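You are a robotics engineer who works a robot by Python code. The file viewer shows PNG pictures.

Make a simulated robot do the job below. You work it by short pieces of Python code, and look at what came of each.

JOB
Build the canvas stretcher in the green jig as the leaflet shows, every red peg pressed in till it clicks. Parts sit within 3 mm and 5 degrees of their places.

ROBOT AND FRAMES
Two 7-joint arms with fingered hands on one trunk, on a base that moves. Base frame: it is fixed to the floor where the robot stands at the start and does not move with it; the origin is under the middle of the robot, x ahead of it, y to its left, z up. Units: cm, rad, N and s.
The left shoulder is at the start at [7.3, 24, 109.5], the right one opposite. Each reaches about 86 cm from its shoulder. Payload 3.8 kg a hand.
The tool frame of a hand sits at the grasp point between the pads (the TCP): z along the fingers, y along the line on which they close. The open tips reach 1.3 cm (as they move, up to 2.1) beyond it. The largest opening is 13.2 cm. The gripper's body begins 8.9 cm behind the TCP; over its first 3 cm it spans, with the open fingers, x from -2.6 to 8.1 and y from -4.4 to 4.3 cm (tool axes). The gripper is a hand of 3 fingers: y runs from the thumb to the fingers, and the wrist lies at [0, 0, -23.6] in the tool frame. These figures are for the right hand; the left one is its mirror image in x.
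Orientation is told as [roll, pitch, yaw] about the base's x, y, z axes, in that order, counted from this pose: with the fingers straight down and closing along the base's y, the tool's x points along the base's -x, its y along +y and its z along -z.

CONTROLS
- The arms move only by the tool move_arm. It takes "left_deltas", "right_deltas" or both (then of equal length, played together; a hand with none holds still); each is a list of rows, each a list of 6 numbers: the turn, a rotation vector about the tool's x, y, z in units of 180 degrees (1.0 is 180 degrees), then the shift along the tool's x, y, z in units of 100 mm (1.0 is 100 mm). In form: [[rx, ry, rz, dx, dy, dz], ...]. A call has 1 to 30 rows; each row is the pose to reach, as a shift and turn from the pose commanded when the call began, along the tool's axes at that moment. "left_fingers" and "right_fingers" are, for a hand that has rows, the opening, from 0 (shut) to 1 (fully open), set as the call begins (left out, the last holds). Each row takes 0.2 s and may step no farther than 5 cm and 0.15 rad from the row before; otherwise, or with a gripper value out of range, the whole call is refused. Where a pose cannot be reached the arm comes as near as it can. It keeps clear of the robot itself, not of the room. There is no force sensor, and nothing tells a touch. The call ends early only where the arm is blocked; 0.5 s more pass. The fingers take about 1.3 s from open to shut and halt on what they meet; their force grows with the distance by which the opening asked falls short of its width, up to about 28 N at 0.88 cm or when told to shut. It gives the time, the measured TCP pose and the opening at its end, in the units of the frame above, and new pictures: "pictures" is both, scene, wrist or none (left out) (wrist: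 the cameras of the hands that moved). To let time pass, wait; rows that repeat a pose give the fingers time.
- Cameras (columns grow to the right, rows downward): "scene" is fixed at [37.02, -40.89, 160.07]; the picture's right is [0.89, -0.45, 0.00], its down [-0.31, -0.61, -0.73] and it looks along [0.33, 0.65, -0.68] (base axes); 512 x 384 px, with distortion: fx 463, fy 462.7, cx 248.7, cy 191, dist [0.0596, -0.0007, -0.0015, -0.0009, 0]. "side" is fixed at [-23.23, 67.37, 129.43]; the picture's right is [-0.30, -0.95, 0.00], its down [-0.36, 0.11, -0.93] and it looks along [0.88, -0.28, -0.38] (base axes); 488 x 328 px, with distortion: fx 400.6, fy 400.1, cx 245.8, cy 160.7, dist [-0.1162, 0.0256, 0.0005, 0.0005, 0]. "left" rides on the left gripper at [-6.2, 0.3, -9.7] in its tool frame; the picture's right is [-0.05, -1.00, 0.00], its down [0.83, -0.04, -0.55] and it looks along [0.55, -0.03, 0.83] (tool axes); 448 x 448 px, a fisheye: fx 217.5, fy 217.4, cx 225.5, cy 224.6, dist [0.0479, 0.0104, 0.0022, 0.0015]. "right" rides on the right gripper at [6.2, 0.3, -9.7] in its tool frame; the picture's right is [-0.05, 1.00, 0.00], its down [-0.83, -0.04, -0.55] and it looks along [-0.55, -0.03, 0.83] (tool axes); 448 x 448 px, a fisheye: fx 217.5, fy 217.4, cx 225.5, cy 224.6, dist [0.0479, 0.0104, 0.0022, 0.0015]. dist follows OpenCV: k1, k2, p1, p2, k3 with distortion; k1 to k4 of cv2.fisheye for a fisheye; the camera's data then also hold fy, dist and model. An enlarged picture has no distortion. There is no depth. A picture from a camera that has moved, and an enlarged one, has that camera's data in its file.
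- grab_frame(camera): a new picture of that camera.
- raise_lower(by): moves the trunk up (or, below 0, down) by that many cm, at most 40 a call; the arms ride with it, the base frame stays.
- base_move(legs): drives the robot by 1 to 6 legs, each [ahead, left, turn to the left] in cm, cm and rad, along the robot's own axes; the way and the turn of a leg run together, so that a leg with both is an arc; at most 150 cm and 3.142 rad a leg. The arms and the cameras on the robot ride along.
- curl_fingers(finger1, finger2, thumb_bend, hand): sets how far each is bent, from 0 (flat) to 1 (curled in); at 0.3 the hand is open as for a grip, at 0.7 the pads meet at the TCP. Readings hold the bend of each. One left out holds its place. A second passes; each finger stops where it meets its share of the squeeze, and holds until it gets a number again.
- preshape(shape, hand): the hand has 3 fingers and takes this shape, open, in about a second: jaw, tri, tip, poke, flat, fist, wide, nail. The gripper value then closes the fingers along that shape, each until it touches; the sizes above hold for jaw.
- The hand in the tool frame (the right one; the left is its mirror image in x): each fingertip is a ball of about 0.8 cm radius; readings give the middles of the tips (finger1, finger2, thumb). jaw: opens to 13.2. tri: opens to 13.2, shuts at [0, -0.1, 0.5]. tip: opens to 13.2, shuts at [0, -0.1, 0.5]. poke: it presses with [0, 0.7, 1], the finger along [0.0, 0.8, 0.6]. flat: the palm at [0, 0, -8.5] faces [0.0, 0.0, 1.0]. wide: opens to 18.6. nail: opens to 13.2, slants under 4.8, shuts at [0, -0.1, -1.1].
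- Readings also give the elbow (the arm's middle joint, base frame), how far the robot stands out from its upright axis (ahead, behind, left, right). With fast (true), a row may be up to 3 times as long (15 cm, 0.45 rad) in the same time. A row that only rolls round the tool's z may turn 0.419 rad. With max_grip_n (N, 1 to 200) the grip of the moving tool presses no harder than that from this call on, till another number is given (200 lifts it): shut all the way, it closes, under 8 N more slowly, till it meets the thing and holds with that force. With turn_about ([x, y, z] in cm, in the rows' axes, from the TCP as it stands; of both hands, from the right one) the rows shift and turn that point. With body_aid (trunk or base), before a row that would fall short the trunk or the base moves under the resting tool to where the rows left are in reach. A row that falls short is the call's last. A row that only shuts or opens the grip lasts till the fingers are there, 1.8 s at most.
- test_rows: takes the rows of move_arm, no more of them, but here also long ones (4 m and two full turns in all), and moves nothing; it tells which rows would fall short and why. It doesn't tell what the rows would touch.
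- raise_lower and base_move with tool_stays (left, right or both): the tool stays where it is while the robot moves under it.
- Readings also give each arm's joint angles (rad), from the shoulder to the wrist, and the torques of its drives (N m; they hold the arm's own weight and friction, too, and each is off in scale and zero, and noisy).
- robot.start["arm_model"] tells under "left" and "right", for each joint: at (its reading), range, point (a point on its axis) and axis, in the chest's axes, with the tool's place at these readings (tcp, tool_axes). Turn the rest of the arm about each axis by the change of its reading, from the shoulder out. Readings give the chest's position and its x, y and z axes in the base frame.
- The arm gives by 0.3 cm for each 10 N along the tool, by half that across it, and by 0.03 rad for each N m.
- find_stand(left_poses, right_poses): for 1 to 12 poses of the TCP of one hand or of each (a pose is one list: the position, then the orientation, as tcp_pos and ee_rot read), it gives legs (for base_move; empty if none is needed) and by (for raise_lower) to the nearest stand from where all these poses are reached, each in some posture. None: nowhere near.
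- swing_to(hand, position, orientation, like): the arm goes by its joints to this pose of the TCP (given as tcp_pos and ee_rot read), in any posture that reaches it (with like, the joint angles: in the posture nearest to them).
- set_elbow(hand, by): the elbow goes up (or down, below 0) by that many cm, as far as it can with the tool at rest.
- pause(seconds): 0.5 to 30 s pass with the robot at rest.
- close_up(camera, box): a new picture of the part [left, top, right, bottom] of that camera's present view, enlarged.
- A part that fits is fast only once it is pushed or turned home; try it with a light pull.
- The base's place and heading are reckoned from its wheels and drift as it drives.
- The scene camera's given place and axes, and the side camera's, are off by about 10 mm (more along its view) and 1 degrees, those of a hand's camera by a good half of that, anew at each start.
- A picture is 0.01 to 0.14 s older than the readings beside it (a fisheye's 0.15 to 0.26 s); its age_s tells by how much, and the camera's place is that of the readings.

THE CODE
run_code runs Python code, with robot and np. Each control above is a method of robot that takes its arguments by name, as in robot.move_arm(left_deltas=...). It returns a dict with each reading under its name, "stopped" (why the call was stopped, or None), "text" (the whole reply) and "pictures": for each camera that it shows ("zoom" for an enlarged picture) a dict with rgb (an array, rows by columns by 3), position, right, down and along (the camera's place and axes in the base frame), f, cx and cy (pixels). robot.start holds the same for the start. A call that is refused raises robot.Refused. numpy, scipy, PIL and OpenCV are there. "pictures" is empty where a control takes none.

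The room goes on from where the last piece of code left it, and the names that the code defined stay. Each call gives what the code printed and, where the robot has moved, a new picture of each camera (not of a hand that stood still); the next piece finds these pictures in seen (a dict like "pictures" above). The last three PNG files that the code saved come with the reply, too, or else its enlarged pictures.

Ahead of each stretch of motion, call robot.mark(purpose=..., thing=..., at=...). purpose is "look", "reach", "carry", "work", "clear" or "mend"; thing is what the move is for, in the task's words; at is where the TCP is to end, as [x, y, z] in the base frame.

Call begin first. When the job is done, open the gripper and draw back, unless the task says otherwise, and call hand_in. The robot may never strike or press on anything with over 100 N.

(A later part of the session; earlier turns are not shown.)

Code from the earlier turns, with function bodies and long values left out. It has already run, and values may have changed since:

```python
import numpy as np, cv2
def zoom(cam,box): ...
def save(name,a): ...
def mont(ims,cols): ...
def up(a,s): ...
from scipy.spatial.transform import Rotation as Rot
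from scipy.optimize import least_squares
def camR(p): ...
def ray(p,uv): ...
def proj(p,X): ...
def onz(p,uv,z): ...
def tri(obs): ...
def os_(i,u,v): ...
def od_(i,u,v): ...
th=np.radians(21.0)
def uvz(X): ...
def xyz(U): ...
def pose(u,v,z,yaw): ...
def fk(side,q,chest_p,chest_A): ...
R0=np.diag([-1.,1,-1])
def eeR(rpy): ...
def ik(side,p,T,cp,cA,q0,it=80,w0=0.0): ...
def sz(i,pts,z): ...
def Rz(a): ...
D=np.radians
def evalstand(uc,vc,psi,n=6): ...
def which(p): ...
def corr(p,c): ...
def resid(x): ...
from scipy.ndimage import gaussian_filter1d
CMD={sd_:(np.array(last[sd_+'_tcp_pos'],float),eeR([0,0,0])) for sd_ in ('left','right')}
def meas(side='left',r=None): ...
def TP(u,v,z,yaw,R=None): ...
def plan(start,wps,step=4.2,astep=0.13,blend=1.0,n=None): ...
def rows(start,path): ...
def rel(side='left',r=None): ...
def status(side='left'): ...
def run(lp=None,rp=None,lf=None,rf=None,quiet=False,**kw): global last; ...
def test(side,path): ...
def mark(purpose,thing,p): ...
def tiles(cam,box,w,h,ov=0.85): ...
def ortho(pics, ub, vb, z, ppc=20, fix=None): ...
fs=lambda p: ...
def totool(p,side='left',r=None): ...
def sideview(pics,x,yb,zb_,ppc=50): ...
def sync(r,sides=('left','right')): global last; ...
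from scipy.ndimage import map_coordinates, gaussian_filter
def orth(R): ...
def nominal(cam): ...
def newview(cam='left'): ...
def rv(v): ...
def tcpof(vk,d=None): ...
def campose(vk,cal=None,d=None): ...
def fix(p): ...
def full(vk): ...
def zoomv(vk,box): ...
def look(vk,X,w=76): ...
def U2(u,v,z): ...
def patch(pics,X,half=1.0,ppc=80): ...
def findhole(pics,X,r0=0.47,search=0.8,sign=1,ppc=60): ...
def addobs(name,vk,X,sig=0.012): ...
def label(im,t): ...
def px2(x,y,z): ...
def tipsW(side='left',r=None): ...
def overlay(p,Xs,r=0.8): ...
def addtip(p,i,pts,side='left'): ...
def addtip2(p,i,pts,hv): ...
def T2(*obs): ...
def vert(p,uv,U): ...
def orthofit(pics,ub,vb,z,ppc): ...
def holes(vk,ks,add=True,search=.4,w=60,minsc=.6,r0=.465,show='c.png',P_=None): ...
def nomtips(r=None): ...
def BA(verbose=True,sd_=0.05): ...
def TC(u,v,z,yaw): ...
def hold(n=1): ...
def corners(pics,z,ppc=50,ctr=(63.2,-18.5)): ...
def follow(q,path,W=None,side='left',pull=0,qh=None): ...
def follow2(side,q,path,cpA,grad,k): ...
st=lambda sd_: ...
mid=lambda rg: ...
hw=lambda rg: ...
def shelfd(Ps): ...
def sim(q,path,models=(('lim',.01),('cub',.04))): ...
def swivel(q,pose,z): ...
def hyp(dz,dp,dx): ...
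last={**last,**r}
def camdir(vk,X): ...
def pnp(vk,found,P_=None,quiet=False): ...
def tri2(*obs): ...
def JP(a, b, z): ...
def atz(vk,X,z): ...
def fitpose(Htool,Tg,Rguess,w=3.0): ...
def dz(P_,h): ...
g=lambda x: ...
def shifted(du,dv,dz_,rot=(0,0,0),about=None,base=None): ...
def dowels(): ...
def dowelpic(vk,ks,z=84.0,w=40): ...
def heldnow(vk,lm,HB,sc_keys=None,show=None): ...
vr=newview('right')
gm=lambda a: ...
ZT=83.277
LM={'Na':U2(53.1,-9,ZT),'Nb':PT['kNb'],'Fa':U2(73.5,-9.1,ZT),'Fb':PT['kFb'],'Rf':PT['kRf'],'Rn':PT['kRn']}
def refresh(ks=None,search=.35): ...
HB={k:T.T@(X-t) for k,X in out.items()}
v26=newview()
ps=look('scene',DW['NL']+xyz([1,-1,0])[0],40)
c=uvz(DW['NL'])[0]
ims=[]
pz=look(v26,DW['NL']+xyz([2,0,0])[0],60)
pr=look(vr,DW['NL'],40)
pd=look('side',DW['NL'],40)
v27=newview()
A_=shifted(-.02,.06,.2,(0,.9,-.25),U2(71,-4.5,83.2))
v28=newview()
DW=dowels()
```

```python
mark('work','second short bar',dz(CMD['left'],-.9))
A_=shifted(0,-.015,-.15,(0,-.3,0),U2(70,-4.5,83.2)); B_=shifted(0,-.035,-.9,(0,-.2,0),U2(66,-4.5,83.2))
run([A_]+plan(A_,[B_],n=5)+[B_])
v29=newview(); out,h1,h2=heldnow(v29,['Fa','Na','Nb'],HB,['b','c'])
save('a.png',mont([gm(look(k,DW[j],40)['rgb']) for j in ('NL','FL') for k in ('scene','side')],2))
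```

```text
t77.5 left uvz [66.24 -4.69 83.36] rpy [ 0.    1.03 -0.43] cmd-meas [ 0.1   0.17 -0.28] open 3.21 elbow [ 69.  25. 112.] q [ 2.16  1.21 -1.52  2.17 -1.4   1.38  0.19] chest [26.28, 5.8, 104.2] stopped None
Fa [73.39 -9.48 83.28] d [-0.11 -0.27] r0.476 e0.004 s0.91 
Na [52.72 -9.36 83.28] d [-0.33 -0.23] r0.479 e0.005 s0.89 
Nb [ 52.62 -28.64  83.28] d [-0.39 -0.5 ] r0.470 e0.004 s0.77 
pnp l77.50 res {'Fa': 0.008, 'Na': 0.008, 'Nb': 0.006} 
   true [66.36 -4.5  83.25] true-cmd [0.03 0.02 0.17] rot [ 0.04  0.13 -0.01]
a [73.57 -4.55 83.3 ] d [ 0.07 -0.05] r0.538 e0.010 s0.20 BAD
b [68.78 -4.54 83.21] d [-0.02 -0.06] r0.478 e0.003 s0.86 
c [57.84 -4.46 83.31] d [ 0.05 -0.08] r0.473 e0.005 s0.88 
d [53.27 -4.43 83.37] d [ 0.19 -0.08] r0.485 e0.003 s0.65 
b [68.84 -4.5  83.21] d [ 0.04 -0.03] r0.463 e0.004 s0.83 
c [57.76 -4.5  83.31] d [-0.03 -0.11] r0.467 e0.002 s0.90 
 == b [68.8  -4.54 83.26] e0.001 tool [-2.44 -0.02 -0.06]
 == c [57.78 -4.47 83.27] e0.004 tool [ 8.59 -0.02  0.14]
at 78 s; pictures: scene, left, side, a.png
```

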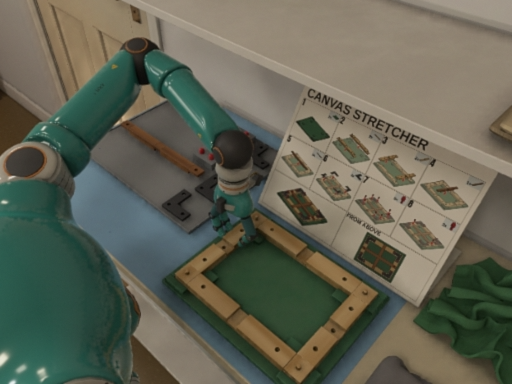

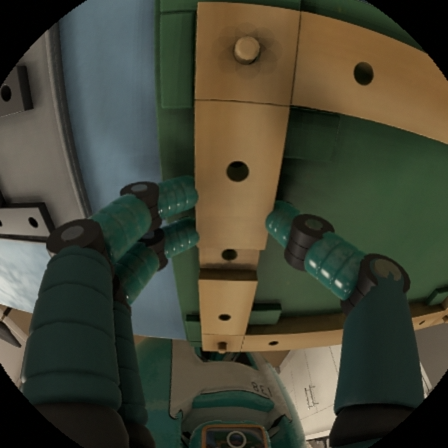

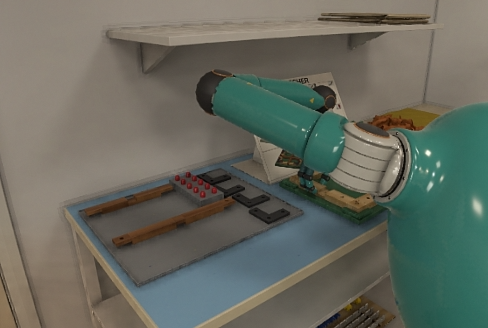

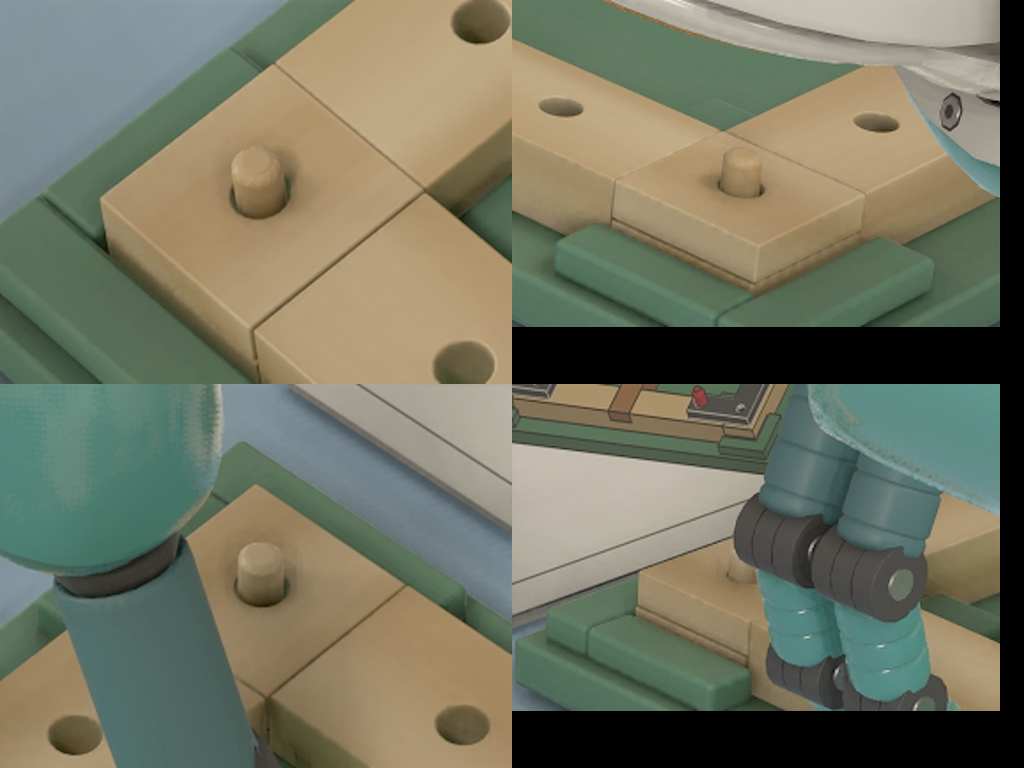

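```python
mark('clear','second short bar',dz(CMD['left'],4))
A_=dz(CMD['left'],.05); run([A_],lf=0.36,quiet=True)
OFF=np.array([0.05,0.0,0.0])
mark('reach','short brace',TP(93.5,40.4,82.42,90))
path=plan(CMD['left'],[dz(A_,4),TC(75,24,87.3,50),TC(90,40,86.8,87),TC(93.5,40.4,85.3,90),TC(93.5,40.4,84.1,90)],blend=1.3); path+=[path[-1]]*2; sim(last['left_joint angles'],path); tt=test('left',path); print(tt)
if 'every row' in tt: run(path,lf=0.27)
LM.update({'Lf':U2(68.8,-4.54,ZT),'Ln':U2(57.78,-4.47,ZT)}); refresh()
LM['Lm']=(LM['Lf']+LM['Ln'])/2-[0,0,.8]; LM['Rm']=(LM['Rf']+LM['Rn'])/2-[0,0,.8]; refresh(['Lm','Rm'])
v30=newview(); fd=holes(v30,['Bb','P4c','P4r','P4f','P3r'],add=False,search=.5,minsc=.4)
pics=[look(v30,U2(93.5,v,82.4),w) for v,w in ((48,110),(44,110),(38,100),(29,70))]
save('a.png',gm(ortho(pics,(89.5,97.5),(24,50),82.41,40,fix))); 
SJ2=tiles('scene',[156,200,400,384],84,63)
for p in SJ2: p['view']='scene'
save('b.png',gm(ortho(SJ2,(49,78),(-37,0),ZT,27,fix)))
```

```text
lim min dist 8.8 at row 1/19 elbow [ 69.  27. 114.] end elbow [ 64.  37. 109.] q [ 1.86  1.6  -1.58  0.81 -1.22  1.48 -0.02]
   cub min dist 8.9 at row 1/19 elbow [ 69.  27. 114.] end elbow [ 64.  37. 109.] q [ 1.82  1.6  -1.5   0.81 -1.25  1.49 -0.02]
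every row is in reach
left 
t82.9 left uvz [93.43 40.49 84.3 ] rpy [-0.29  0.   89.64] cmd-meas [ 0.02 -0.09 -0.2 ] open 3.67 elbow [ 63.  37. 110.] q [ 1.9   1.61 -1.63  0.82 -1.2   1.47 -0.03] chest [26.3, 5.73, 103.88] stopped None
Na [53.07 -9.14 83.28] d [ 0.01 -0.01] r0.467 e0.002 s0.90 
Nb [ 53.01 -28.15  83.28] d [-0.   -0.01] r0.467 e0.002 s0.91 
Fa [73.5  -9.23 83.28] d [-0.   -0.03] r0.467 e0.003 s0.89 
Fb [ 73.45 -28.25  83.28] d [ 0.   -0.03] r0.466 e0.003 s0.91 
Rf [ 68.71 -32.93  83.28] d [-0.  0.] r0.466 e0.002 s0.91 
Rn [ 57.68 -32.89  83.28] d [0. 0.] r0.467 e0.002 s0.92 
Lf [68.79 -4.53 83.28] d [-0.01  0.01] r0.463 e0.003 s0.89 
Ln [57.77 -4.48 83.28] d [-0.01 -0.01] r0.466 e0.003 s0.90 
Lm [63.22 -4.58 82.48] d [-0.06 -0.07] r0.464 e0.003 s0.84 
Rm [ 63.14 -32.93  82.48] d [-0.05 -0.02] r0.465 e0.003 s0.86 
Bb [76.7  18.8  82.41] d [0.49 0.22] r0.454 e0.016 s0.24 BAD
P4c [89.91 13.03 81.41] d [-0.63 -0.46] r0.487 e0.008 s0.37 BAD
P4r [90.39  8.78 81.41] d [-0.16 -0.01] r0.469 e0.006 s0.80 
P4f [95.52 13.73 81.41] d [0.27 0.24] r0.490 e0.010 s0.23 BAD
P3r [82.05 10.24 81.41] d [-0.16  0.03] r0.469 e0.008 s0.50
at 83 s; pictures: scene, left, side, c.png, a.png, b.png
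```

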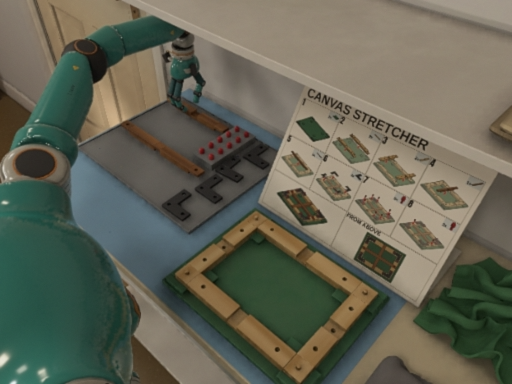

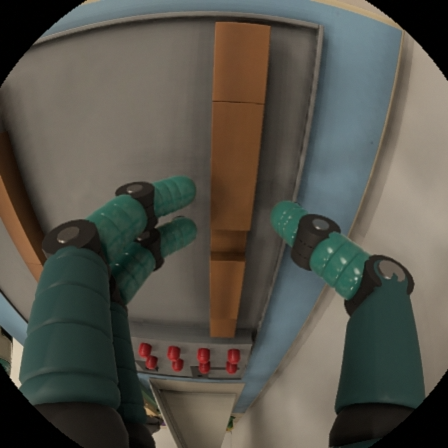

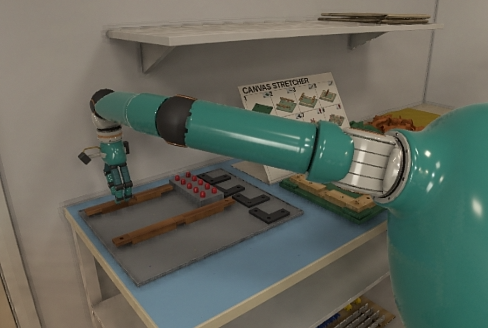

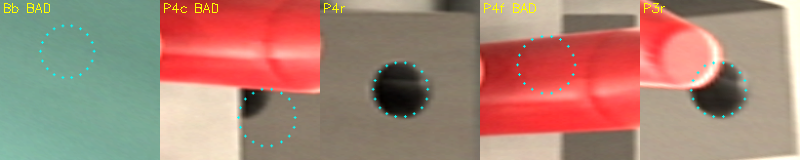

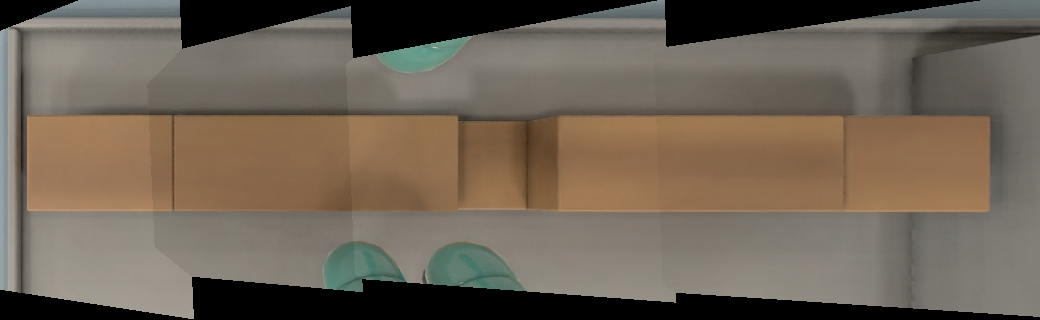

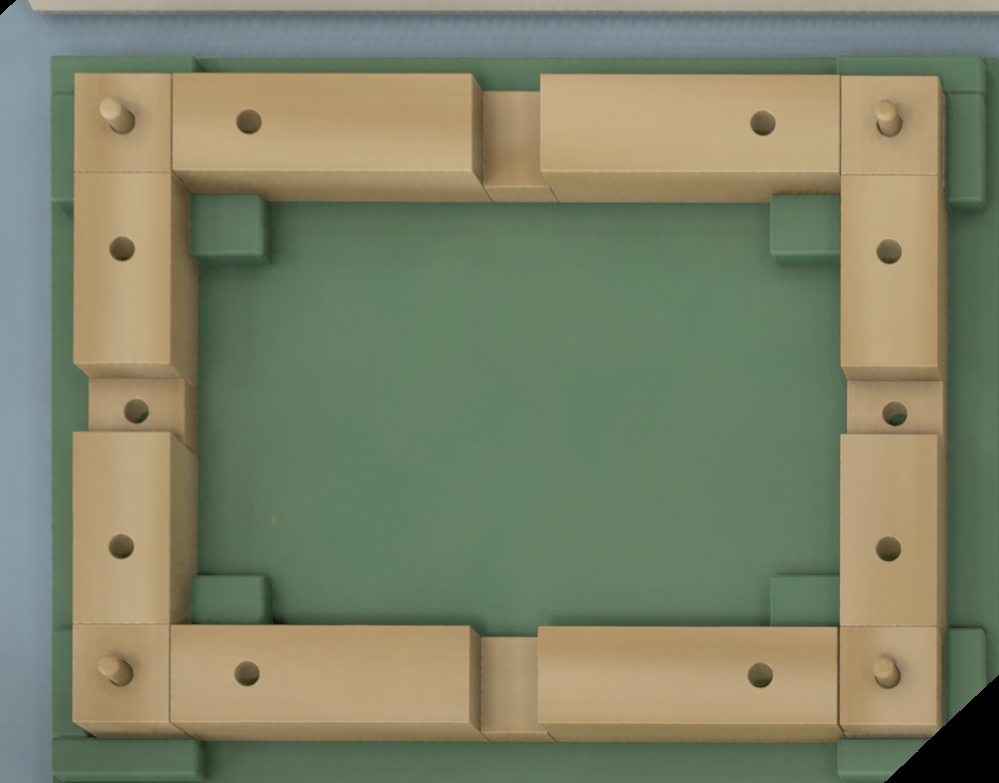

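```python
run(plan(CMD['left'],[shifted(-.04,0,-1.83)],n=4),quiet=True)
run(hold(4),lf=0); print(last['left_fingertips'])
def edgefit(pics,A,B,search=.25,ppc=70,mode='step',sgn=0,tr=(.12,.88)):
    # finds the edge near the segment A-B (3-D, level across); gives the two corrected ends
    e=B-A; L=np.linalg.norm(e); e=e/L; nrm=np.cross([0,0,1.],e); nrm/=np.linalg.norm(nrm)
    ss=np.linspace(tr[0]*L,tr[1]*L,40); tt=np.arange(-search,search,1/ppc/2)
    X=(A+ss[:,None,None]*e+tt[None,:,None]*nrm).reshape(-1,3); best=None
    for p in pics:
        uv=proj(fix(p),X); H,W=p['rgb'].shape[:2]; m=min(uv[:,0].min(),uv[:,1].min(),W-1-uv[:,0].max(),H-1-uv[:,1].max())
        if best is None or m>best[0]: best=(m,p,uv)
    m,p,uv=best
    im=np.stack([map_coordinates(p['rgb'][...,c].astype(float),[uv[:,1],uv[:,0]],order=1,mode='nearest').reshape(40,-1) for c in range(3)],-1)
    pr=gaussian_filter1d(im.mean(0),2,axis=0)
    if mode=='dark':
        gg=pr.mean(1); sc_=gaussian_filter1d(gg,12)-gg
    else:
        d=np.gradient(pr,axis=0); sc_=np.linalg.norm(d,axis=1) if sgn==0 else sgn*d.mean(1)
    i=int(np.argmax(sc_[3:-3]))+3; lo,hi=max(i-6,0),min(i+7,len(tt)); w=np.maximum(sc_[lo:hi]-.5*sc_[i],0); off=(w*tt[lo:hi]).sum()/w.sum()
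    return (A+B)/2+off*nrm,off,sc_[i],m
v31=newview(); t,T=tcpof(v31)
def toolortho(vk,xb,yb,zfun,ppc=50,ws=None):
    # top view in the tool frame: right = +x, up = -y
    t,T=tcpof(vk); pics=[look(vk,t+T@np.array([x,0,zfun(x)]),w) for x,w in ws]
    xs=np.arange(xb[0],xb[1],1/ppc); ys=np.arange(yb[0],yb[1],1/ppc); Xg,Yg=np.meshgrid(xs,ys); X=np.c_[Xg.ravel(),Yg.ravel(),zfun(Xg.ravel())+0*Xg.ravel()]@T.T+t
    out=np.zeros(Xg.shape+(3,),np.uint8); best=np.zeros(Xg.shape)
    for p in pics:
        uv=proj(fix(p),X).astype(np.float32); mx=uv[:,0].reshape(Xg.shape); my=uv[:,1].reshape(Xg.shape); w=np.minimum(np.minimum(mx,447-mx),np.minimum(my,447-my))
        im=cv2.remap(p['rgb'],mx,my,cv2.INTER_LINEAR); m=w>best; out[m]=im[m]; best[m]=w[m]
    return out,pics
im,pics=toolortho(v31,(-10,16),(-2.5,2.5),lambda x:-.05+0*x,40,[(-8,110),(-5,110),(-1,110),(4,100),(12,60)]); save('a.png',gm(im))
```

```text
t85.8 left uvz [93.41 40.44 82.48] rpy [-0.29  0.   89.64] cmd-meas [ 0.   -0.04 -0.21] open 2.04 elbow [ 64.  37. 109.] q [ 1.86  1.61 -1.63  0.83 -1.18  1.43 -0.03] chest [26.31, 5.73, 103.88] stopped None
[[-1.22, 1.91, 0.45], [1.21, 1.96, 0.49], [-0.03, -1.56, 0.28]]
at 86 s; pictures: scene, left, side, a.png
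```

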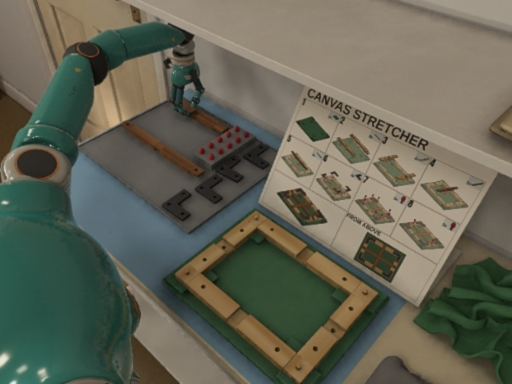

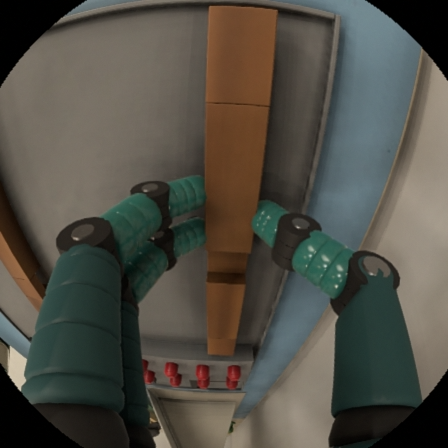

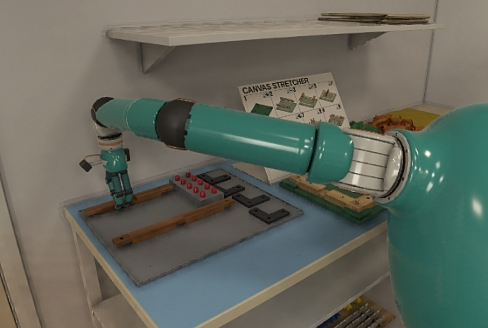

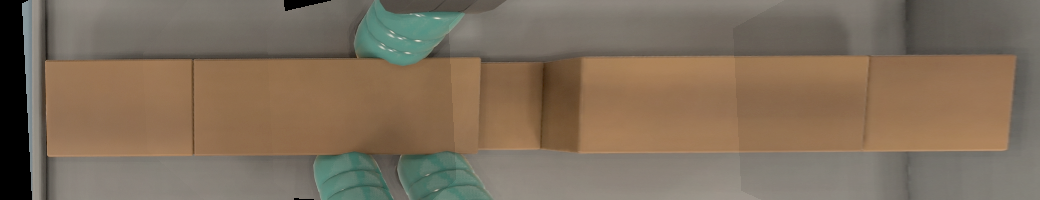

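```python
def boxedges(xs,hw,segs,cross):
    E=[]
    for x0,x1 in segs:
        for s_ in (1,-1): E.append(dict(A=np.array([x0,s_*hw,0.]),B=np.array([x1,s_*hw,0.]),out=np.array([0,s_,0.]),mode='step'))
    for x,o,mode in cross:
        for y0,y1 in ((-hw,0),(0,hw)): E.append(dict(A=np.array([x,y0,0.]),B=np.array([x,y1,0.]),out=np.array([o,0,0.]),mode=mode))
    return E
SB=boxedges(None,1.2,[(-11.9,-8.5),(-8.2,-5),(1.5,5),(5,8.2),(8.5,11.9)],[(-12,-1,'step'),(-8.35,0,'dark'),(-1.25,1,'step'),(1.25,-1,'step'),(8.35,0,'dark'),(12,1,'step')])
def fitpart(E,pose,pics,search=.22,bev=.04,prior=(.3,.05),extra=(),verbose=True,minstr=.5,iters=2):
    # pics: {view:[pictures]}; part frame has z up
    t0,R0_=pose; t,R=pose
    for it in range(iters):
        ob=[]
        for vk,pl in pics.items():
            o=campose(vk)[0]
            for e in E:
                A=t+R@e['A'];B=t+R@e['B']; n_out=R@e['out']; M=(A+B)/2
                if e['mode']=='step' and (o-M)@n_out>0.02 and not e.get('any'): continue
                X,off,st_,m=edgefit(pl,A,B,search if it==0 else .1,mode=e['mode'])
                if m<-6 or st_<minstr: continue
                n=np.cross(B-A,X-o); n/=np.linalg.norm(n)
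                if n@n_out<0: n=-n
                ob.append((vk,e,o,n,st_,off))
        def f(x):
            Rr=rv(x[:3])@R0_; tt=t0+x[3:]; r=[]
            for vk,e,o,n,st_,off in ob:
                M=(e['A']+e['B'])/2
                if e['mode']=='step': r.append(((tt+Rr@(M-bev*e['out']-[0,0,bev])-o)@n+bev)/.012)
                else: r.append((tt+Rr@(M-[0,0,bev/2])-o)@n/.012)
            for vk,Pm,X in extra:
                o=campose(vk)[0]; d=(X-o)/np.linalg.norm(X-o); r+=list(np.cross(tt+Rr@Pm-o,d)/.008)
            return np.r_[r,x[:3]/prior[1],x[3:]/prior[0]]
        x0=np.r_[Rot.from_matrix(R@R0_.T).as_rotvec(),t-t0]
        so=least_squares(f,x0,loss='soft_l1'); so=least_squares(f,so.x,loss='cauchy',f_scale=1.5); t=t0+so.x[3:]; R=rv(so.x[:3])@R0_
    res=so.fun[:len(ob)]*.012
    if verbose:
        for vk in pics: print(vk,' '.join('%s:%.2f'%(('y%+d@%.0f'%(e['out'][1],e['A'][0]) if e['out'][1] else 'x%.1f'%e['A'][0]),r_) for (v_,e,_,_,_,_),r_ in zip(ob,res) if v_==vk))
        sg=np.sqrt(np.diag(np.linalg.inv(so.jac.T@so.jac))); print('part at',uvz(t)[0],'rot',Rot.from_matrix(Rz(-th)@R).as_euler('xyz',degrees=True),'+-',sg[3:],np.degrees(sg[:3]),'extra',np.abs(so.fun[len(ob):-6]).max()*.008 if extra else '')
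    return t,R
FL_=np.diag([1.,-1,-1])
def partpics(vk,pose,xs,ws):
    return [look(vk,pose[0]+pose[1]@np.array([x,0,0]),w) for x,w in zip(xs,ws)]
pose0=(t+T@np.array([3.2,0.15,0]),T@FL_)
pics=partpics(v31,pose0,[-10.3,-7,-1,3,7,10.5],[100,110,90,70,60,50])
ps=fitpart(SB,pose0,{v31:pics},search=.35,iters=3)
HP=(T.T@(ps[0]-t),T.T@ps[1]); print(HP[0],Rot.from_matrix(HP[1]@FL_).as_rotvec(degrees=True))
```

```text
l85.80 y+1@-12:0.01 y-1@-12:0.00 y+1@-8:-0.00 y-1@-8:0.00 y+1@2:0.00 y-1@2:-0.00 y+1@5:0.00 y-1@5:0.00 y+1@8:0.00 y-1@8:0.00 x-12.0:0.00 x-12.0:-0.00 x-8.3:-0.00 x-8.3:-0.00 x-1.2:0.00 x-1.2:-0.00 x8.3:0.02 x8.3:0.02 x12.0:0.01 x12.0:0.01
part at [93.25 37.28 82.62] rot [  2.6    0.05 -89.99] +- [0.01 0.01 0.01] [0.29 0.73 0.03] extra 
[ 3.17  0.14 -0.14] [ 2.31 -0.06 -0.37]
at 86 s; pictures: 629_zoom.png, 630_zoom.png, 631_zoom.png
```

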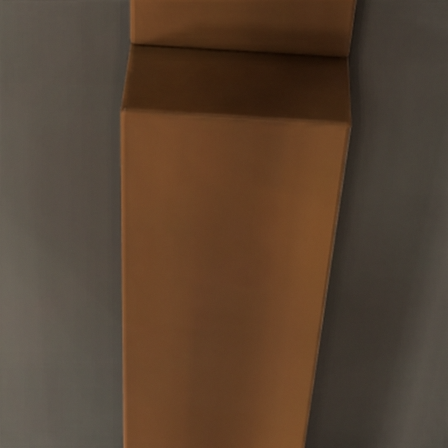

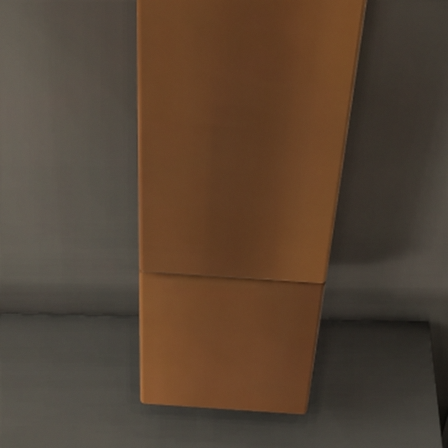

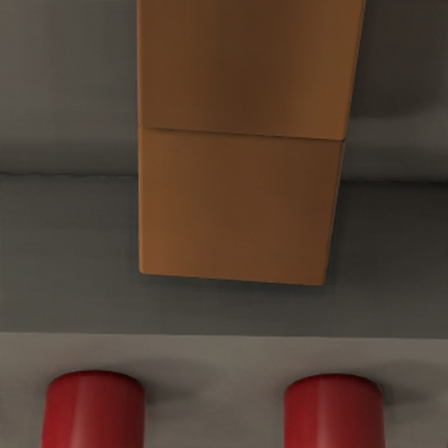

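```python
def frameT(m0,m1):   # part x runs from m0 to m1
    x=(m1-m0); x[2]=0; x/=np.linalg.norm(x); z=np.array([0,0,1.]); return ((m0+m1)/2,np.c_[x,np.cross(z,x),z])
def handfor(target,HP):
    R=target[1]@HP[1].T; return (target[0]-R@HP[0],R)
def partfrom(hand,HP): return (hand[0]+hand[1]@HP[0],hand[1]@HP[1])
def errs(ps,tg,L):
    for x in (-L,L): print('  end %+.1f: part-target'%x,uvz(ps[0]+ps[1]@[x,0,0]-tg[0]-tg[1]@[x,0,0])[0])
    print('  rot error (u,v,z) deg',Rz(-th)@Rot.from_matrix(ps[1]@tg[1].T).as_rotvec(degrees=True))
def correct(ps,tg,h):
    Q=tg[1]@ps[1].T; p,R=CMD['left']; return (tg[0]+[0,0,h]+Q@(p-ps[0]),Q@R)
TGb=frameT((LM['Fa']+LM['Fb'])/2,(LM['Na']+LM['Nb'])/2)
HPg=(HP[0]+[0,0,.04],rv([0,-D(.8),0])@HP[1])
g0=handfor(TGb,HPg); goal=(g0[0]-xyz([.03,0.04,0.05])[0],g0[1]); print(uvz(goal[0]),Rot.from_matrix(Rz(-th)@goal[1]@R0.T).as_euler('xyz',degrees=True))
mark('carry','short brace',goal)
path=plan(CMD['left'],[TC(92.5,40.4,87,90),TC(79,30,87.5,68),TC(69,4,87.5,22),dz(goal,4),dz(goal,1.35)],blend=1.3); path+=[path[-1]]*3; sim(last['left_joint angles'],path); tt=test('left',path); print(tt)
if 'every row' in tt: run(path)
def measure_brace(E,HP,lm,xs,ws,sxs,holesp=None):
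    vk=newview(); fd=holes(vk,lm,add=False,search=.5,minsc=.4,show=None); pnp(vk,fd)
    t,T=tcpof(vk); p0=partfrom((t,T),HP)
    pc={vk:partpics(vk,p0,xs,ws),'scene':partpics('scene',p0,sxs,[64]*len(sxs))}
    ps=fitpart(E,p0,{vk:pc[vk]},search=.3,iters=2); ex=[]
    if holesp:
        H0={k:ps[0]+ps[1]@v for k,v in holesp.items()}
        for w in (vk,'scene'):
            ex+=[(w,holesp[k],X) for k,X in holes(w,list(H0),add=False,P_=H0,search=.25,show=None,minsc=.25).items()]
    ps=fitpart(E,ps,pc,search=.15,iters=2,extra=ex)
    return vk,ps,(T.T@(ps[0]-t),T.T@ps[1]),pc
xs=[-10.3,-7,-1,3,7,10.5]; ws=[100,110,90,70,60,50]
v32,ps,HP,pc=measure_brace(SB,HPg,['Fa','Fb','Na','Nb','Ln','Rn'],xs,ws,[-9,-3,3,9]); errs(ps,TGb,10.2)
save('a.png',mont([gm(pc['scene'][i]['rgb']) for i in (0,3)],2))
```

```text
[[ 66.39 -18.9   83.08]] [ 2.31  0.86 -0.6 ]
   lim min dist 10.0 at row 13/23 elbow [ 68.  28. 112.] end elbow [ 71.  10. 110.] q [ 2.17  0.74 -1.42  1.71 -1.39  1.53  0.22]
   cub min dist 10.1 at row 5/23 elbow [ 53.  44. 113.] end elbow [ 71.  10. 110.] q [ 2.16  0.74 -1.4   1.71 -1.4   1.54  0.22]
every row is in reach
left 
t90.5 left uvz [ 66.37 -18.94  84.47] rpy [ 2.29  0.63 -0.49] cmd-meas [ 0.02  0.04 -0.04] open 2.02 elbow [ 70.  10. 112.] q [ 2.26  0.74 -1.52  1.71 -1.33  1.46  0.21] chest [26.5, 5.64, 103.78] stopped None
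Fa [73.49 -9.23 83.28] d [-0.01 -0.  ] r0.468 e0.003 s0.92 
Fb [ 73.44 -28.25  83.28] d [-0.01 -0.01] r0.466 e0.003 s0.92 
Na [53.56 -9.36 83.28] d [ 0.49 -0.22] r0.479 e0.010 s0.15 BAD
Nb [ 53.06 -28.11  83.28] d [0.05 0.04] r0.471 e0.003 s0.91 
Ln [57.58 -4.4  83.28] d [-0.2   0.08] r0.425 e0.014 s0.12 BAD
Rn [ 57.45 -32.79  83.28] d [-0.22  0.11] r0.475 e0.013 s0.22 BAD
pnp l90.50 res {'Fa': 0.001, 'Fb': 0.002, 'Nb': 0.003} 
   true [ 66.38 -18.95  84.48] true-cmd [-0.01 -0.05  0.05] rot [-0.   -0.13  0.13]
l90.50 y+1@-12:0.00 y-1@-12:-0.00 y+1@-8:0.00 y-1@-8:0.00 y+1@2:-0.00 y-1@2:0.00 y+1@5:0.01 y-1@5:-0.00 y+1@8:0.00 y-1@8:0.01 x-12.0:-0.00 x-12.0:-0.00 x-8.3:0.01 x-8.3:0.01 x-1.2:0.02 x-1.2:0.01 x8.3:0.02 x8.3:0.02 x12.0:0.00 x12.0:0.00
part at [ 63.22 -18.81  84.63] rot [  0.04   0.13 179.73] +- [0.01 0.01 0.01] [0.77 0.28 0.03] extra 
l90.50 y+1@-12:-0.00 y-1@-12:-0.00 y+1@-8:-0.00 y-1@-8:0.00 y+1@2:-0.00 y-1@2:-0.00 y+1@5:0.01 y-1@5:-0.01 y+1@8:0.01 y-1@8:0.01 x-12.0:-0.03 x-12.0:-0.01 x-8.3:-0.00 x-8.3:-0.01 x-1.2:0.01 x-1.2:0.02 x8.3:0.06 x8.3:0.02 x12.0:-0.04 x12.0:-0.00
scene y-1@-8:-0.01 y-1@2:0.00 y-1@5:0.01 y-1@8:0.05 x-12.0:-0.01 x-8.3:0.01 x1.2:0.01 x1.2:0.01 x8.3:0.02 x8.3:0.04
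part at [ 63.21 -18.8   84.6 ] rot [  1.96   0.19 179.75] +- [0.01 0.01 0.01] [0.8  0.34 0.03] extra 
  end -10.2: part-target [-0.05 -0.11  1.36]
  end +10.2: part-target [-0.05 -0.11  1.29]
  rot error (u,v,z) deg [-1.97 -0.18  0.01]
at 91 s; pictures: scene, left, side, a.png
```

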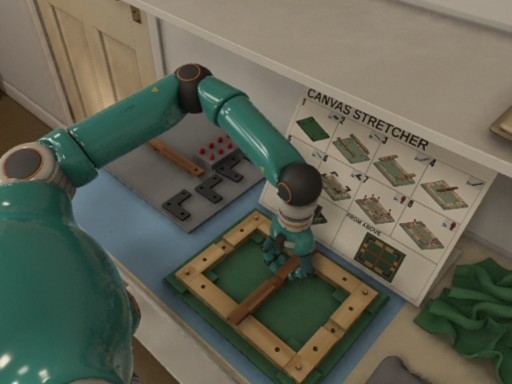

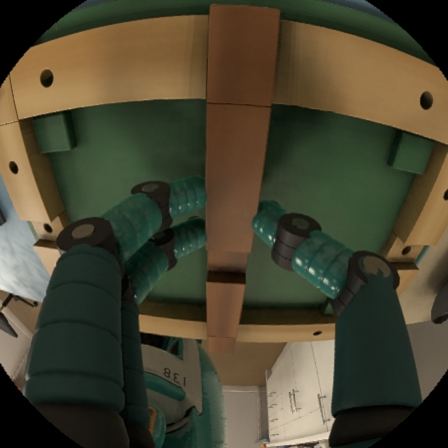

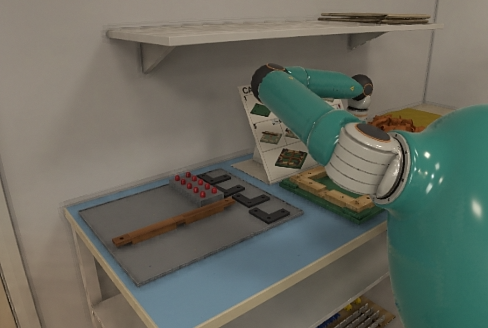

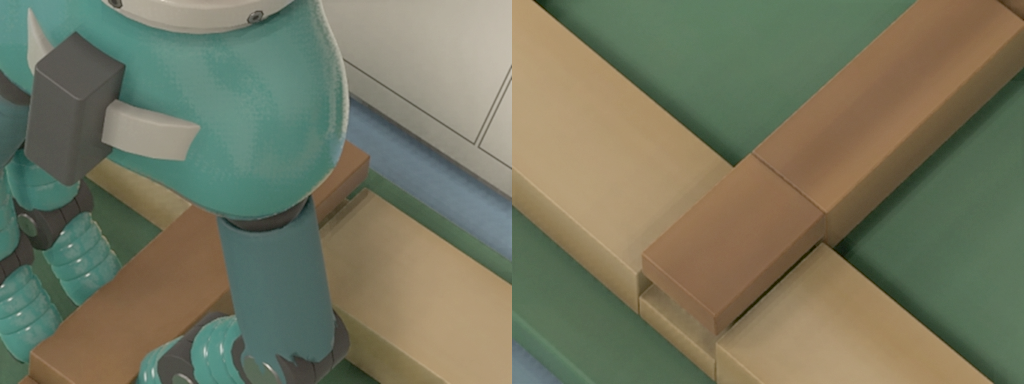

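```python
def measure_brace(E,HP,lm,xs,ws,holesp=None):
    vk=newview(); fd=holes(vk,lm,add=False,search=.4,minsc=.4,show=None); pnp(vk,fd)
    t,T=tcpof(vk); p0=partfrom((t,T),HP)
    pc={vk:partpics(vk,p0,xs,ws)}
    ps=fitpart(E,p0,pc,search=.3,iters=2,verbose=not holesp); ex=[]
    if holesp:
        H0={k:ps[0]+ps[1]@v for k,v in holesp.items()}
        for w in (vk,'scene'):
            ex+=[(w,holesp[k],X) for k,X in holes(w,list(H0),add=False,P_=H0,search=.25,show=None,minsc=.25).items()]
        ps=fitpart(E,ps,pc,search=.15,iters=2,extra=ex)
    return vk,ps,(T.T@(ps[0]-t),T.T@ps[1]),pc
A_=shifted(.045,.11,-.33,(0,.13,0),U2(63.2,-18.8,84.6))
run([dz(A_,.2),A_,A_,A_])
v33,ps,HP,pc=measure_brace(SB,HPg,['Fa','Fb','Nb'],xs,ws); errs(ps,TGb,10.2)
save('a.png',gm(look('scene',TGb[0]+TGb[1]@[10,0,.3],40)['rgb']))
```

```text
t91.4 left uvz [ 66.38 -18.84  84.27] rpy [ 2.29  0.63 -0.49] cmd-meas [ 0.06  0.05 -0.18] open 2.01 elbow [ 70.  10. 112.] q [ 2.25  0.74 -1.52  1.71 -1.33  1.45  0.21] chest [26.5, 5.64, 103.78] stopped None
Fa [73.48 -9.14 83.28] d [-0.02  0.09] r0.474 e0.003 s0.91 
Fb [ 73.42 -28.37  83.28] d [-0.03 -0.13] r0.471 e0.003 s0.90 
Nb [ 52.82 -28.22  83.28] d [-0.19 -0.08] r0.477 e0.003 s0.89 
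pnp l91.40 res {'Fa': 0.002, 'Fb': 0.001, 'Nb': 0.001} 
   true [ 66.42 -18.83  84.17] true-cmd [-0.01 -0.04  0.09] rot [-0.01 -0.25  0.13]
l91.40 y+1@-12:0.00 y-1@-12:-0.00 y+1@-8:0.00 y-1@-8:0.00 y+1@2:-0.00 y-1@2:0.00 y+1@5:-0.00 y-1@5:0.00 y+1@8:0.00 y-1@8:-0.04 x-12.0:-0.00 x-12.0:-0.00 x-8.3:0.01 x-8.3:0.01 x-1.2:0.03 x-1.2:0.01 x8.3:0.01 x8.3:0.02 x12.0:0.00 x12.0:0.01
part at [ 63.26 -18.74  84.33] rot [ -0.84  -0.01 179.87] +- [0.01 0.01 0.01] [0.8  0.28 0.03] extra 
  end -10.2: part-target [ 0.   -0.02  1.05]
  end +10.2: part-target [ 0.   -0.07  1.05]
  rot error (u,v,z) deg [0.84 0.01 0.13]
at 91 s; pictures: scene, left, side, a.png
```

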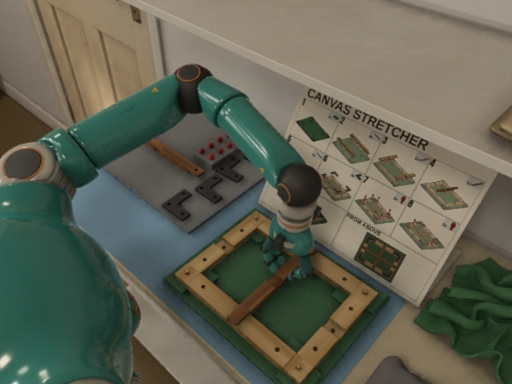

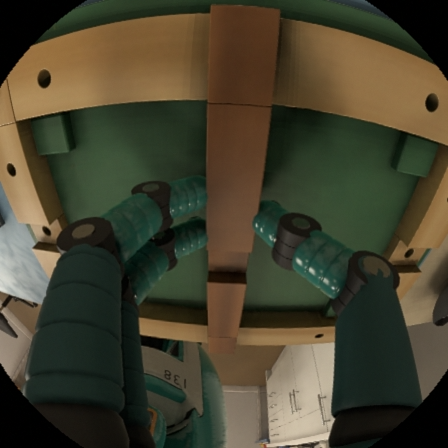

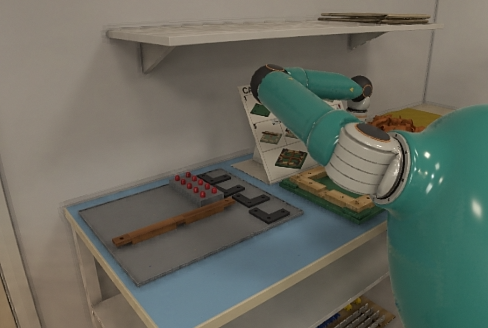

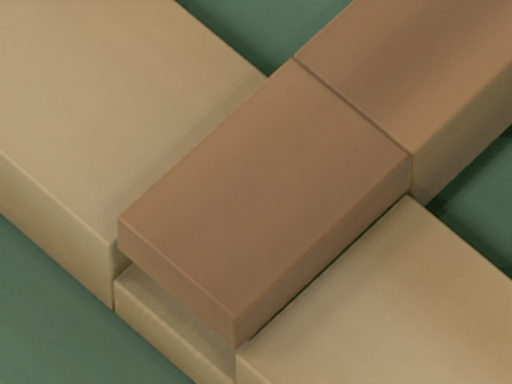

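```python
mark('work','short brace',dz(CMD['left'],-1.1))
A_=shifted(0,.025,-.08)
run([A_,dz(A_,-.12),dz(A_,-.28),dz(A_,-.5),dz(A_,-.75),dz(A_,-.95),dz(A_,-1.02),dz(A_,-1.02)])
v34,ps,HP,pc=measure_brace(SB,HPg,['Fa','Fb','Nb'],xs,ws); errs(ps,TGb,10.2)
save('a.png',mont([gm(look('scene',TGb[0]+TGb[1]@[x,0,0],44)['rgb']) for x in (10,-10)],2))
```

```text
t93.1 left uvz [ 66.39 -18.89  83.75] rpy [ 1.95  0.46 -0.55] cmd-meas [ 0.04  0.12 -0.76] open 2.04 elbow [ 70.  10. 112.] q [ 2.25  0.75 -1.52  1.72 -1.35  1.44  0.21] chest [26.25, 5.87, 103.72] stopped None
Fa [73.44 -9.3  83.28] d [-0.06 -0.07] r0.470 e0.003 s0.91 
Fb [ 73.37 -28.36  83.28] d [-0.08 -0.12] r0.467 e0.004 s0.90 
Nb [ 52.8  -28.26  83.28] d [-0.21 -0.11] r0.477 e0.003 s0.88 
pnp l93.10 res {'Fa': 0.005, 'Fb': 0.006, 'Nb': 0.004} 
   true [ 66.47 -18.82  83.72] true-cmd [ 0.03 -0.06  0.73] rot [-0.24 -0.55  0.13]
l93.10 y+1@-12:-0.00 y-1@-12:0.00 y+1@-8:0.00 y-1@-8:0.00 y+1@2:0.01 y-1@2:-0.00 y+1@5:0.00 y-1@5:-0.00 y+1@8:-0.04 y-1@8:0.00 x-12.0:-0.01 x-12.0:-0.00 x-8.3:0.01 x-8.3:0.01 x-1.2:0.02 x-1.2:0.01 x8.3:0.02 x8.3:0.02 x12.0:0.00 x12.0:0.01
part at [ 63.29 -18.73  83.8 ] rot [  0.3    2.5  179.81] +- [0.01 0.01 0.01] [0.79 0.29 0.04] extra 
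  end -10.2: part-target [ 0.03 -0.02  0.97]
  end +10.2: part-target [ 0.05 -0.05  0.08]
  rot error (u,v,z) deg [-0.31 -2.5   0.07]
at 93 s; pictures: scene, left, side, a.png
```

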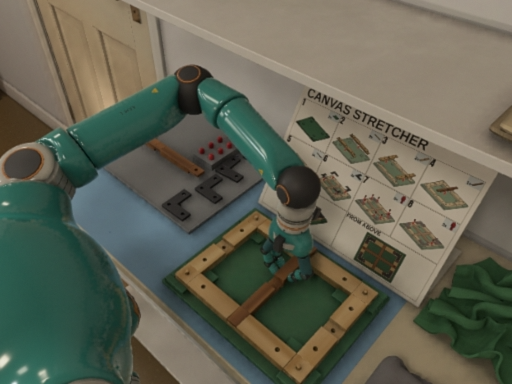

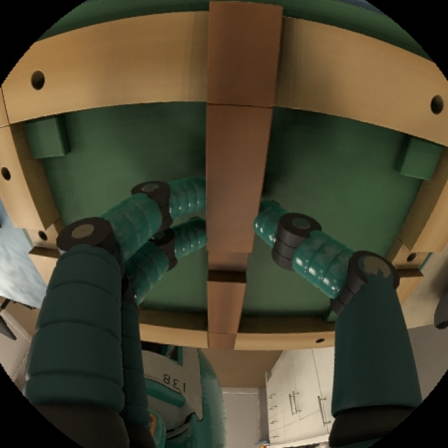

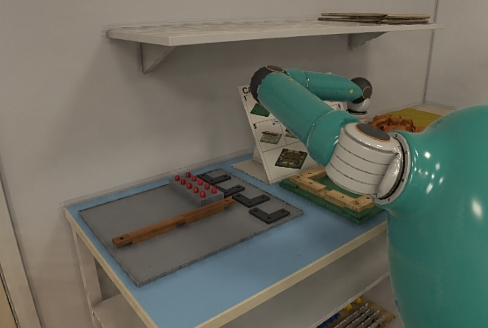

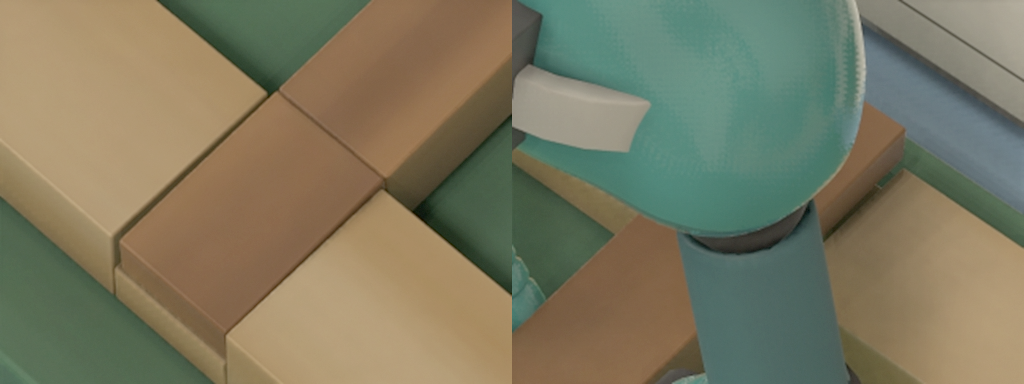

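```python
mark('mend','short brace',CMD['left'])
A_=shifted(-.08,.045,.74,(0,.6,0),U2(71.6,-18.7,83.3))
run(plan(CMD['left'],[A_],n=3)+[A_,A_])
v35,ps,HP,pc=measure_brace(SB,HP,['Fa','Fb','Nb'],xs,ws); errs(ps,TGb,10.2)
save('a.png',mont([gm(look('scene',TGb[0]+TGb[1]@[x,0,0],44)['rgb']) for x in (10,-10)],2))
```

```text
t94.2 left uvz [ 66.36 -18.76  83.93] rpy [ 2.46  1.43 -0.49] cmd-meas [-0.01  0.04 -0.15] open 2.01 elbow [ 70.  10. 112.] q [ 2.24  0.75 -1.51  1.71 -1.33  1.45  0.2 ] chest [26.45, 5.8, 103.68] stopped None
Fa [73.44 -9.17 83.28] d [-0.06  0.06] r0.473 e0.003 s0.91 
Fb [ 73.36 -28.33  83.28] d [-0.09 -0.08] r0.469 e0.003 s0.90 
Nb [ 52.79 -28.23  83.28] d [-0.22 -0.08] r0.476 e0.004 s0.87 
pnp l94.20 res {'Fa': 0.004, 'Fb': 0.007, 'Nb': 0.003} 
   true [ 66.44 -18.74  83.86] true-cmd [ 0.09 -0.02  0.08] rot [ 0.09 -0.18  0.15]
l94.20 y+1@-12:-0.00 y-1@-12:0.00 y+1@-8:0.00 y-1@-8:0.00 y+1@2:0.00 y-1@2:-0.00 y+1@5:-0.00 y-1@5:0.00 y+1@8:0.01 y-1@8:0.01 x-12.0:-0.01 x-12.0:0.00 x-8.3:0.01 x-8.3:0.00 x-1.2:0.00 x-1.2:0.01 x8.3:0.02 x12.0:0.00
part at [ 63.27 -18.66  84.  ] rot [  0.26  -0.09 179.76] +- [0.01 0.01 0.01] [1.05 0.44 0.03] extra 
  end -10.2: part-target [0.02 0.03 0.71]
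  end +10.2: part-target [0.02 0.02 0.74]
  rot error (u,v,z) deg [-0.26  0.09  0.02]
at 94 s; pictures: scene, side, a.png
```

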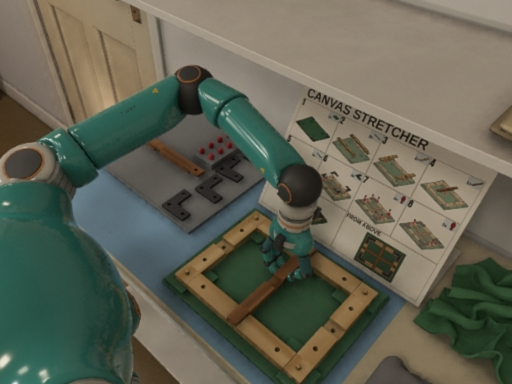

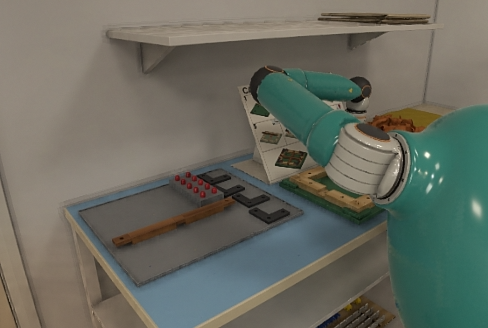

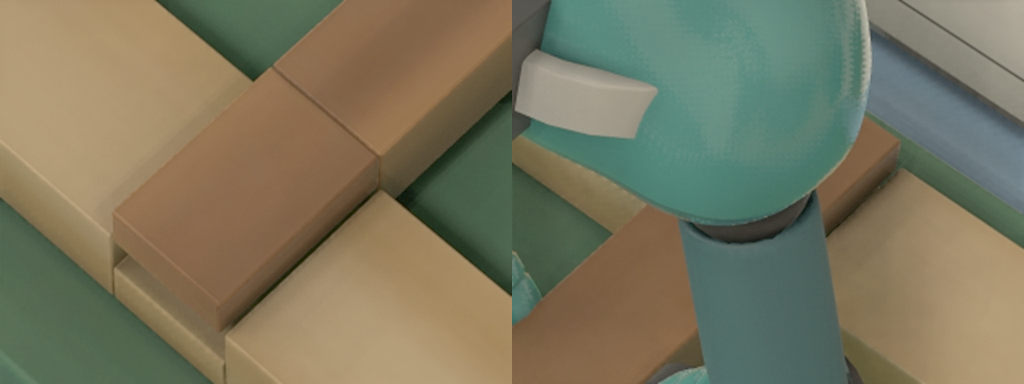

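```python
mark('work','short brace',dz(CMD['left'],-.8))
B_=shifted(0,-.01,-.8); run(plan(CMD['left'],[B_],n=4)+[B_])
v36,ps,HP,pc=measure_brace(SB,HP,['Fa','Fb','Nb'],xs,ws); errs(ps,TGb,10.2)
save('a.png',mont([gm(look('scene',TGb[0]+TGb[1]@[x,0,0],44)['rgb']) for x in (10,-10)],2))
```

```text
t95.3 left uvz [ 66.48 -18.88  83.21] rpy [ 2.46  1.43 -0.49] cmd-meas [-0.13  0.15 -0.23] open 2.01 elbow [ 71.   9. 111.] q [ 2.23  0.74 -1.52  1.71 -1.34  1.44  0.2 ] chest [26.44, 5.81, 103.69] stopped None
Fa [73.55 -9.24 83.28] d [ 0.05 -0.01] r0.474 e0.003 s0.91 
Fb [ 73.49 -28.4   83.28] d [ 0.03 -0.15] r0.467 e0.004 s0.90 
Nb [ 52.9  -28.32  83.28] d [-0.11 -0.17] r0.475 e0.004 s0.86 
pnp l95.30 res {'Fa': 0.005, 'Fb': 0.008, 'Nb': 0.004} 
   true [ 66.45 -18.78  83.14] true-cmd [ 0.1  -0.05  0.16] rot [ 0.06 -0.18  0.11]
l95.30 y+1@-12:-0.04 y-1@-12:-0.00 y+1@-8:0.00 y-1@-8:-0.00 y+1@2:0.01 y-1@2:0.00 y+1@5:-0.00 y-1@5:0.00 y+1@8:-0.08 y-1@8:-0.06 x-12.0:-0.00 x-12.0:-0.00 x-8.3:0.01 x-8.3:0.01 x-1.2:0.03 x-1.2:0.01 x8.3:0.02 x8.3:0.02 x12.0:0.00 x12.0:0.01
part at [ 63.28 -18.7   83.31] rot [ -0.92   0.03 179.65] +- [0.01 0.01 0.01] [0.82 0.29 0.04] extra 
  end -10.2: part-target [ 0.02 -0.02  0.04]
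  end +10.2: part-target [0.02 0.   0.03]
  rot error (u,v,z) deg [ 0.92 -0.03 -0.08]
at 95 s; pictures: scene, left, side, a.png
```

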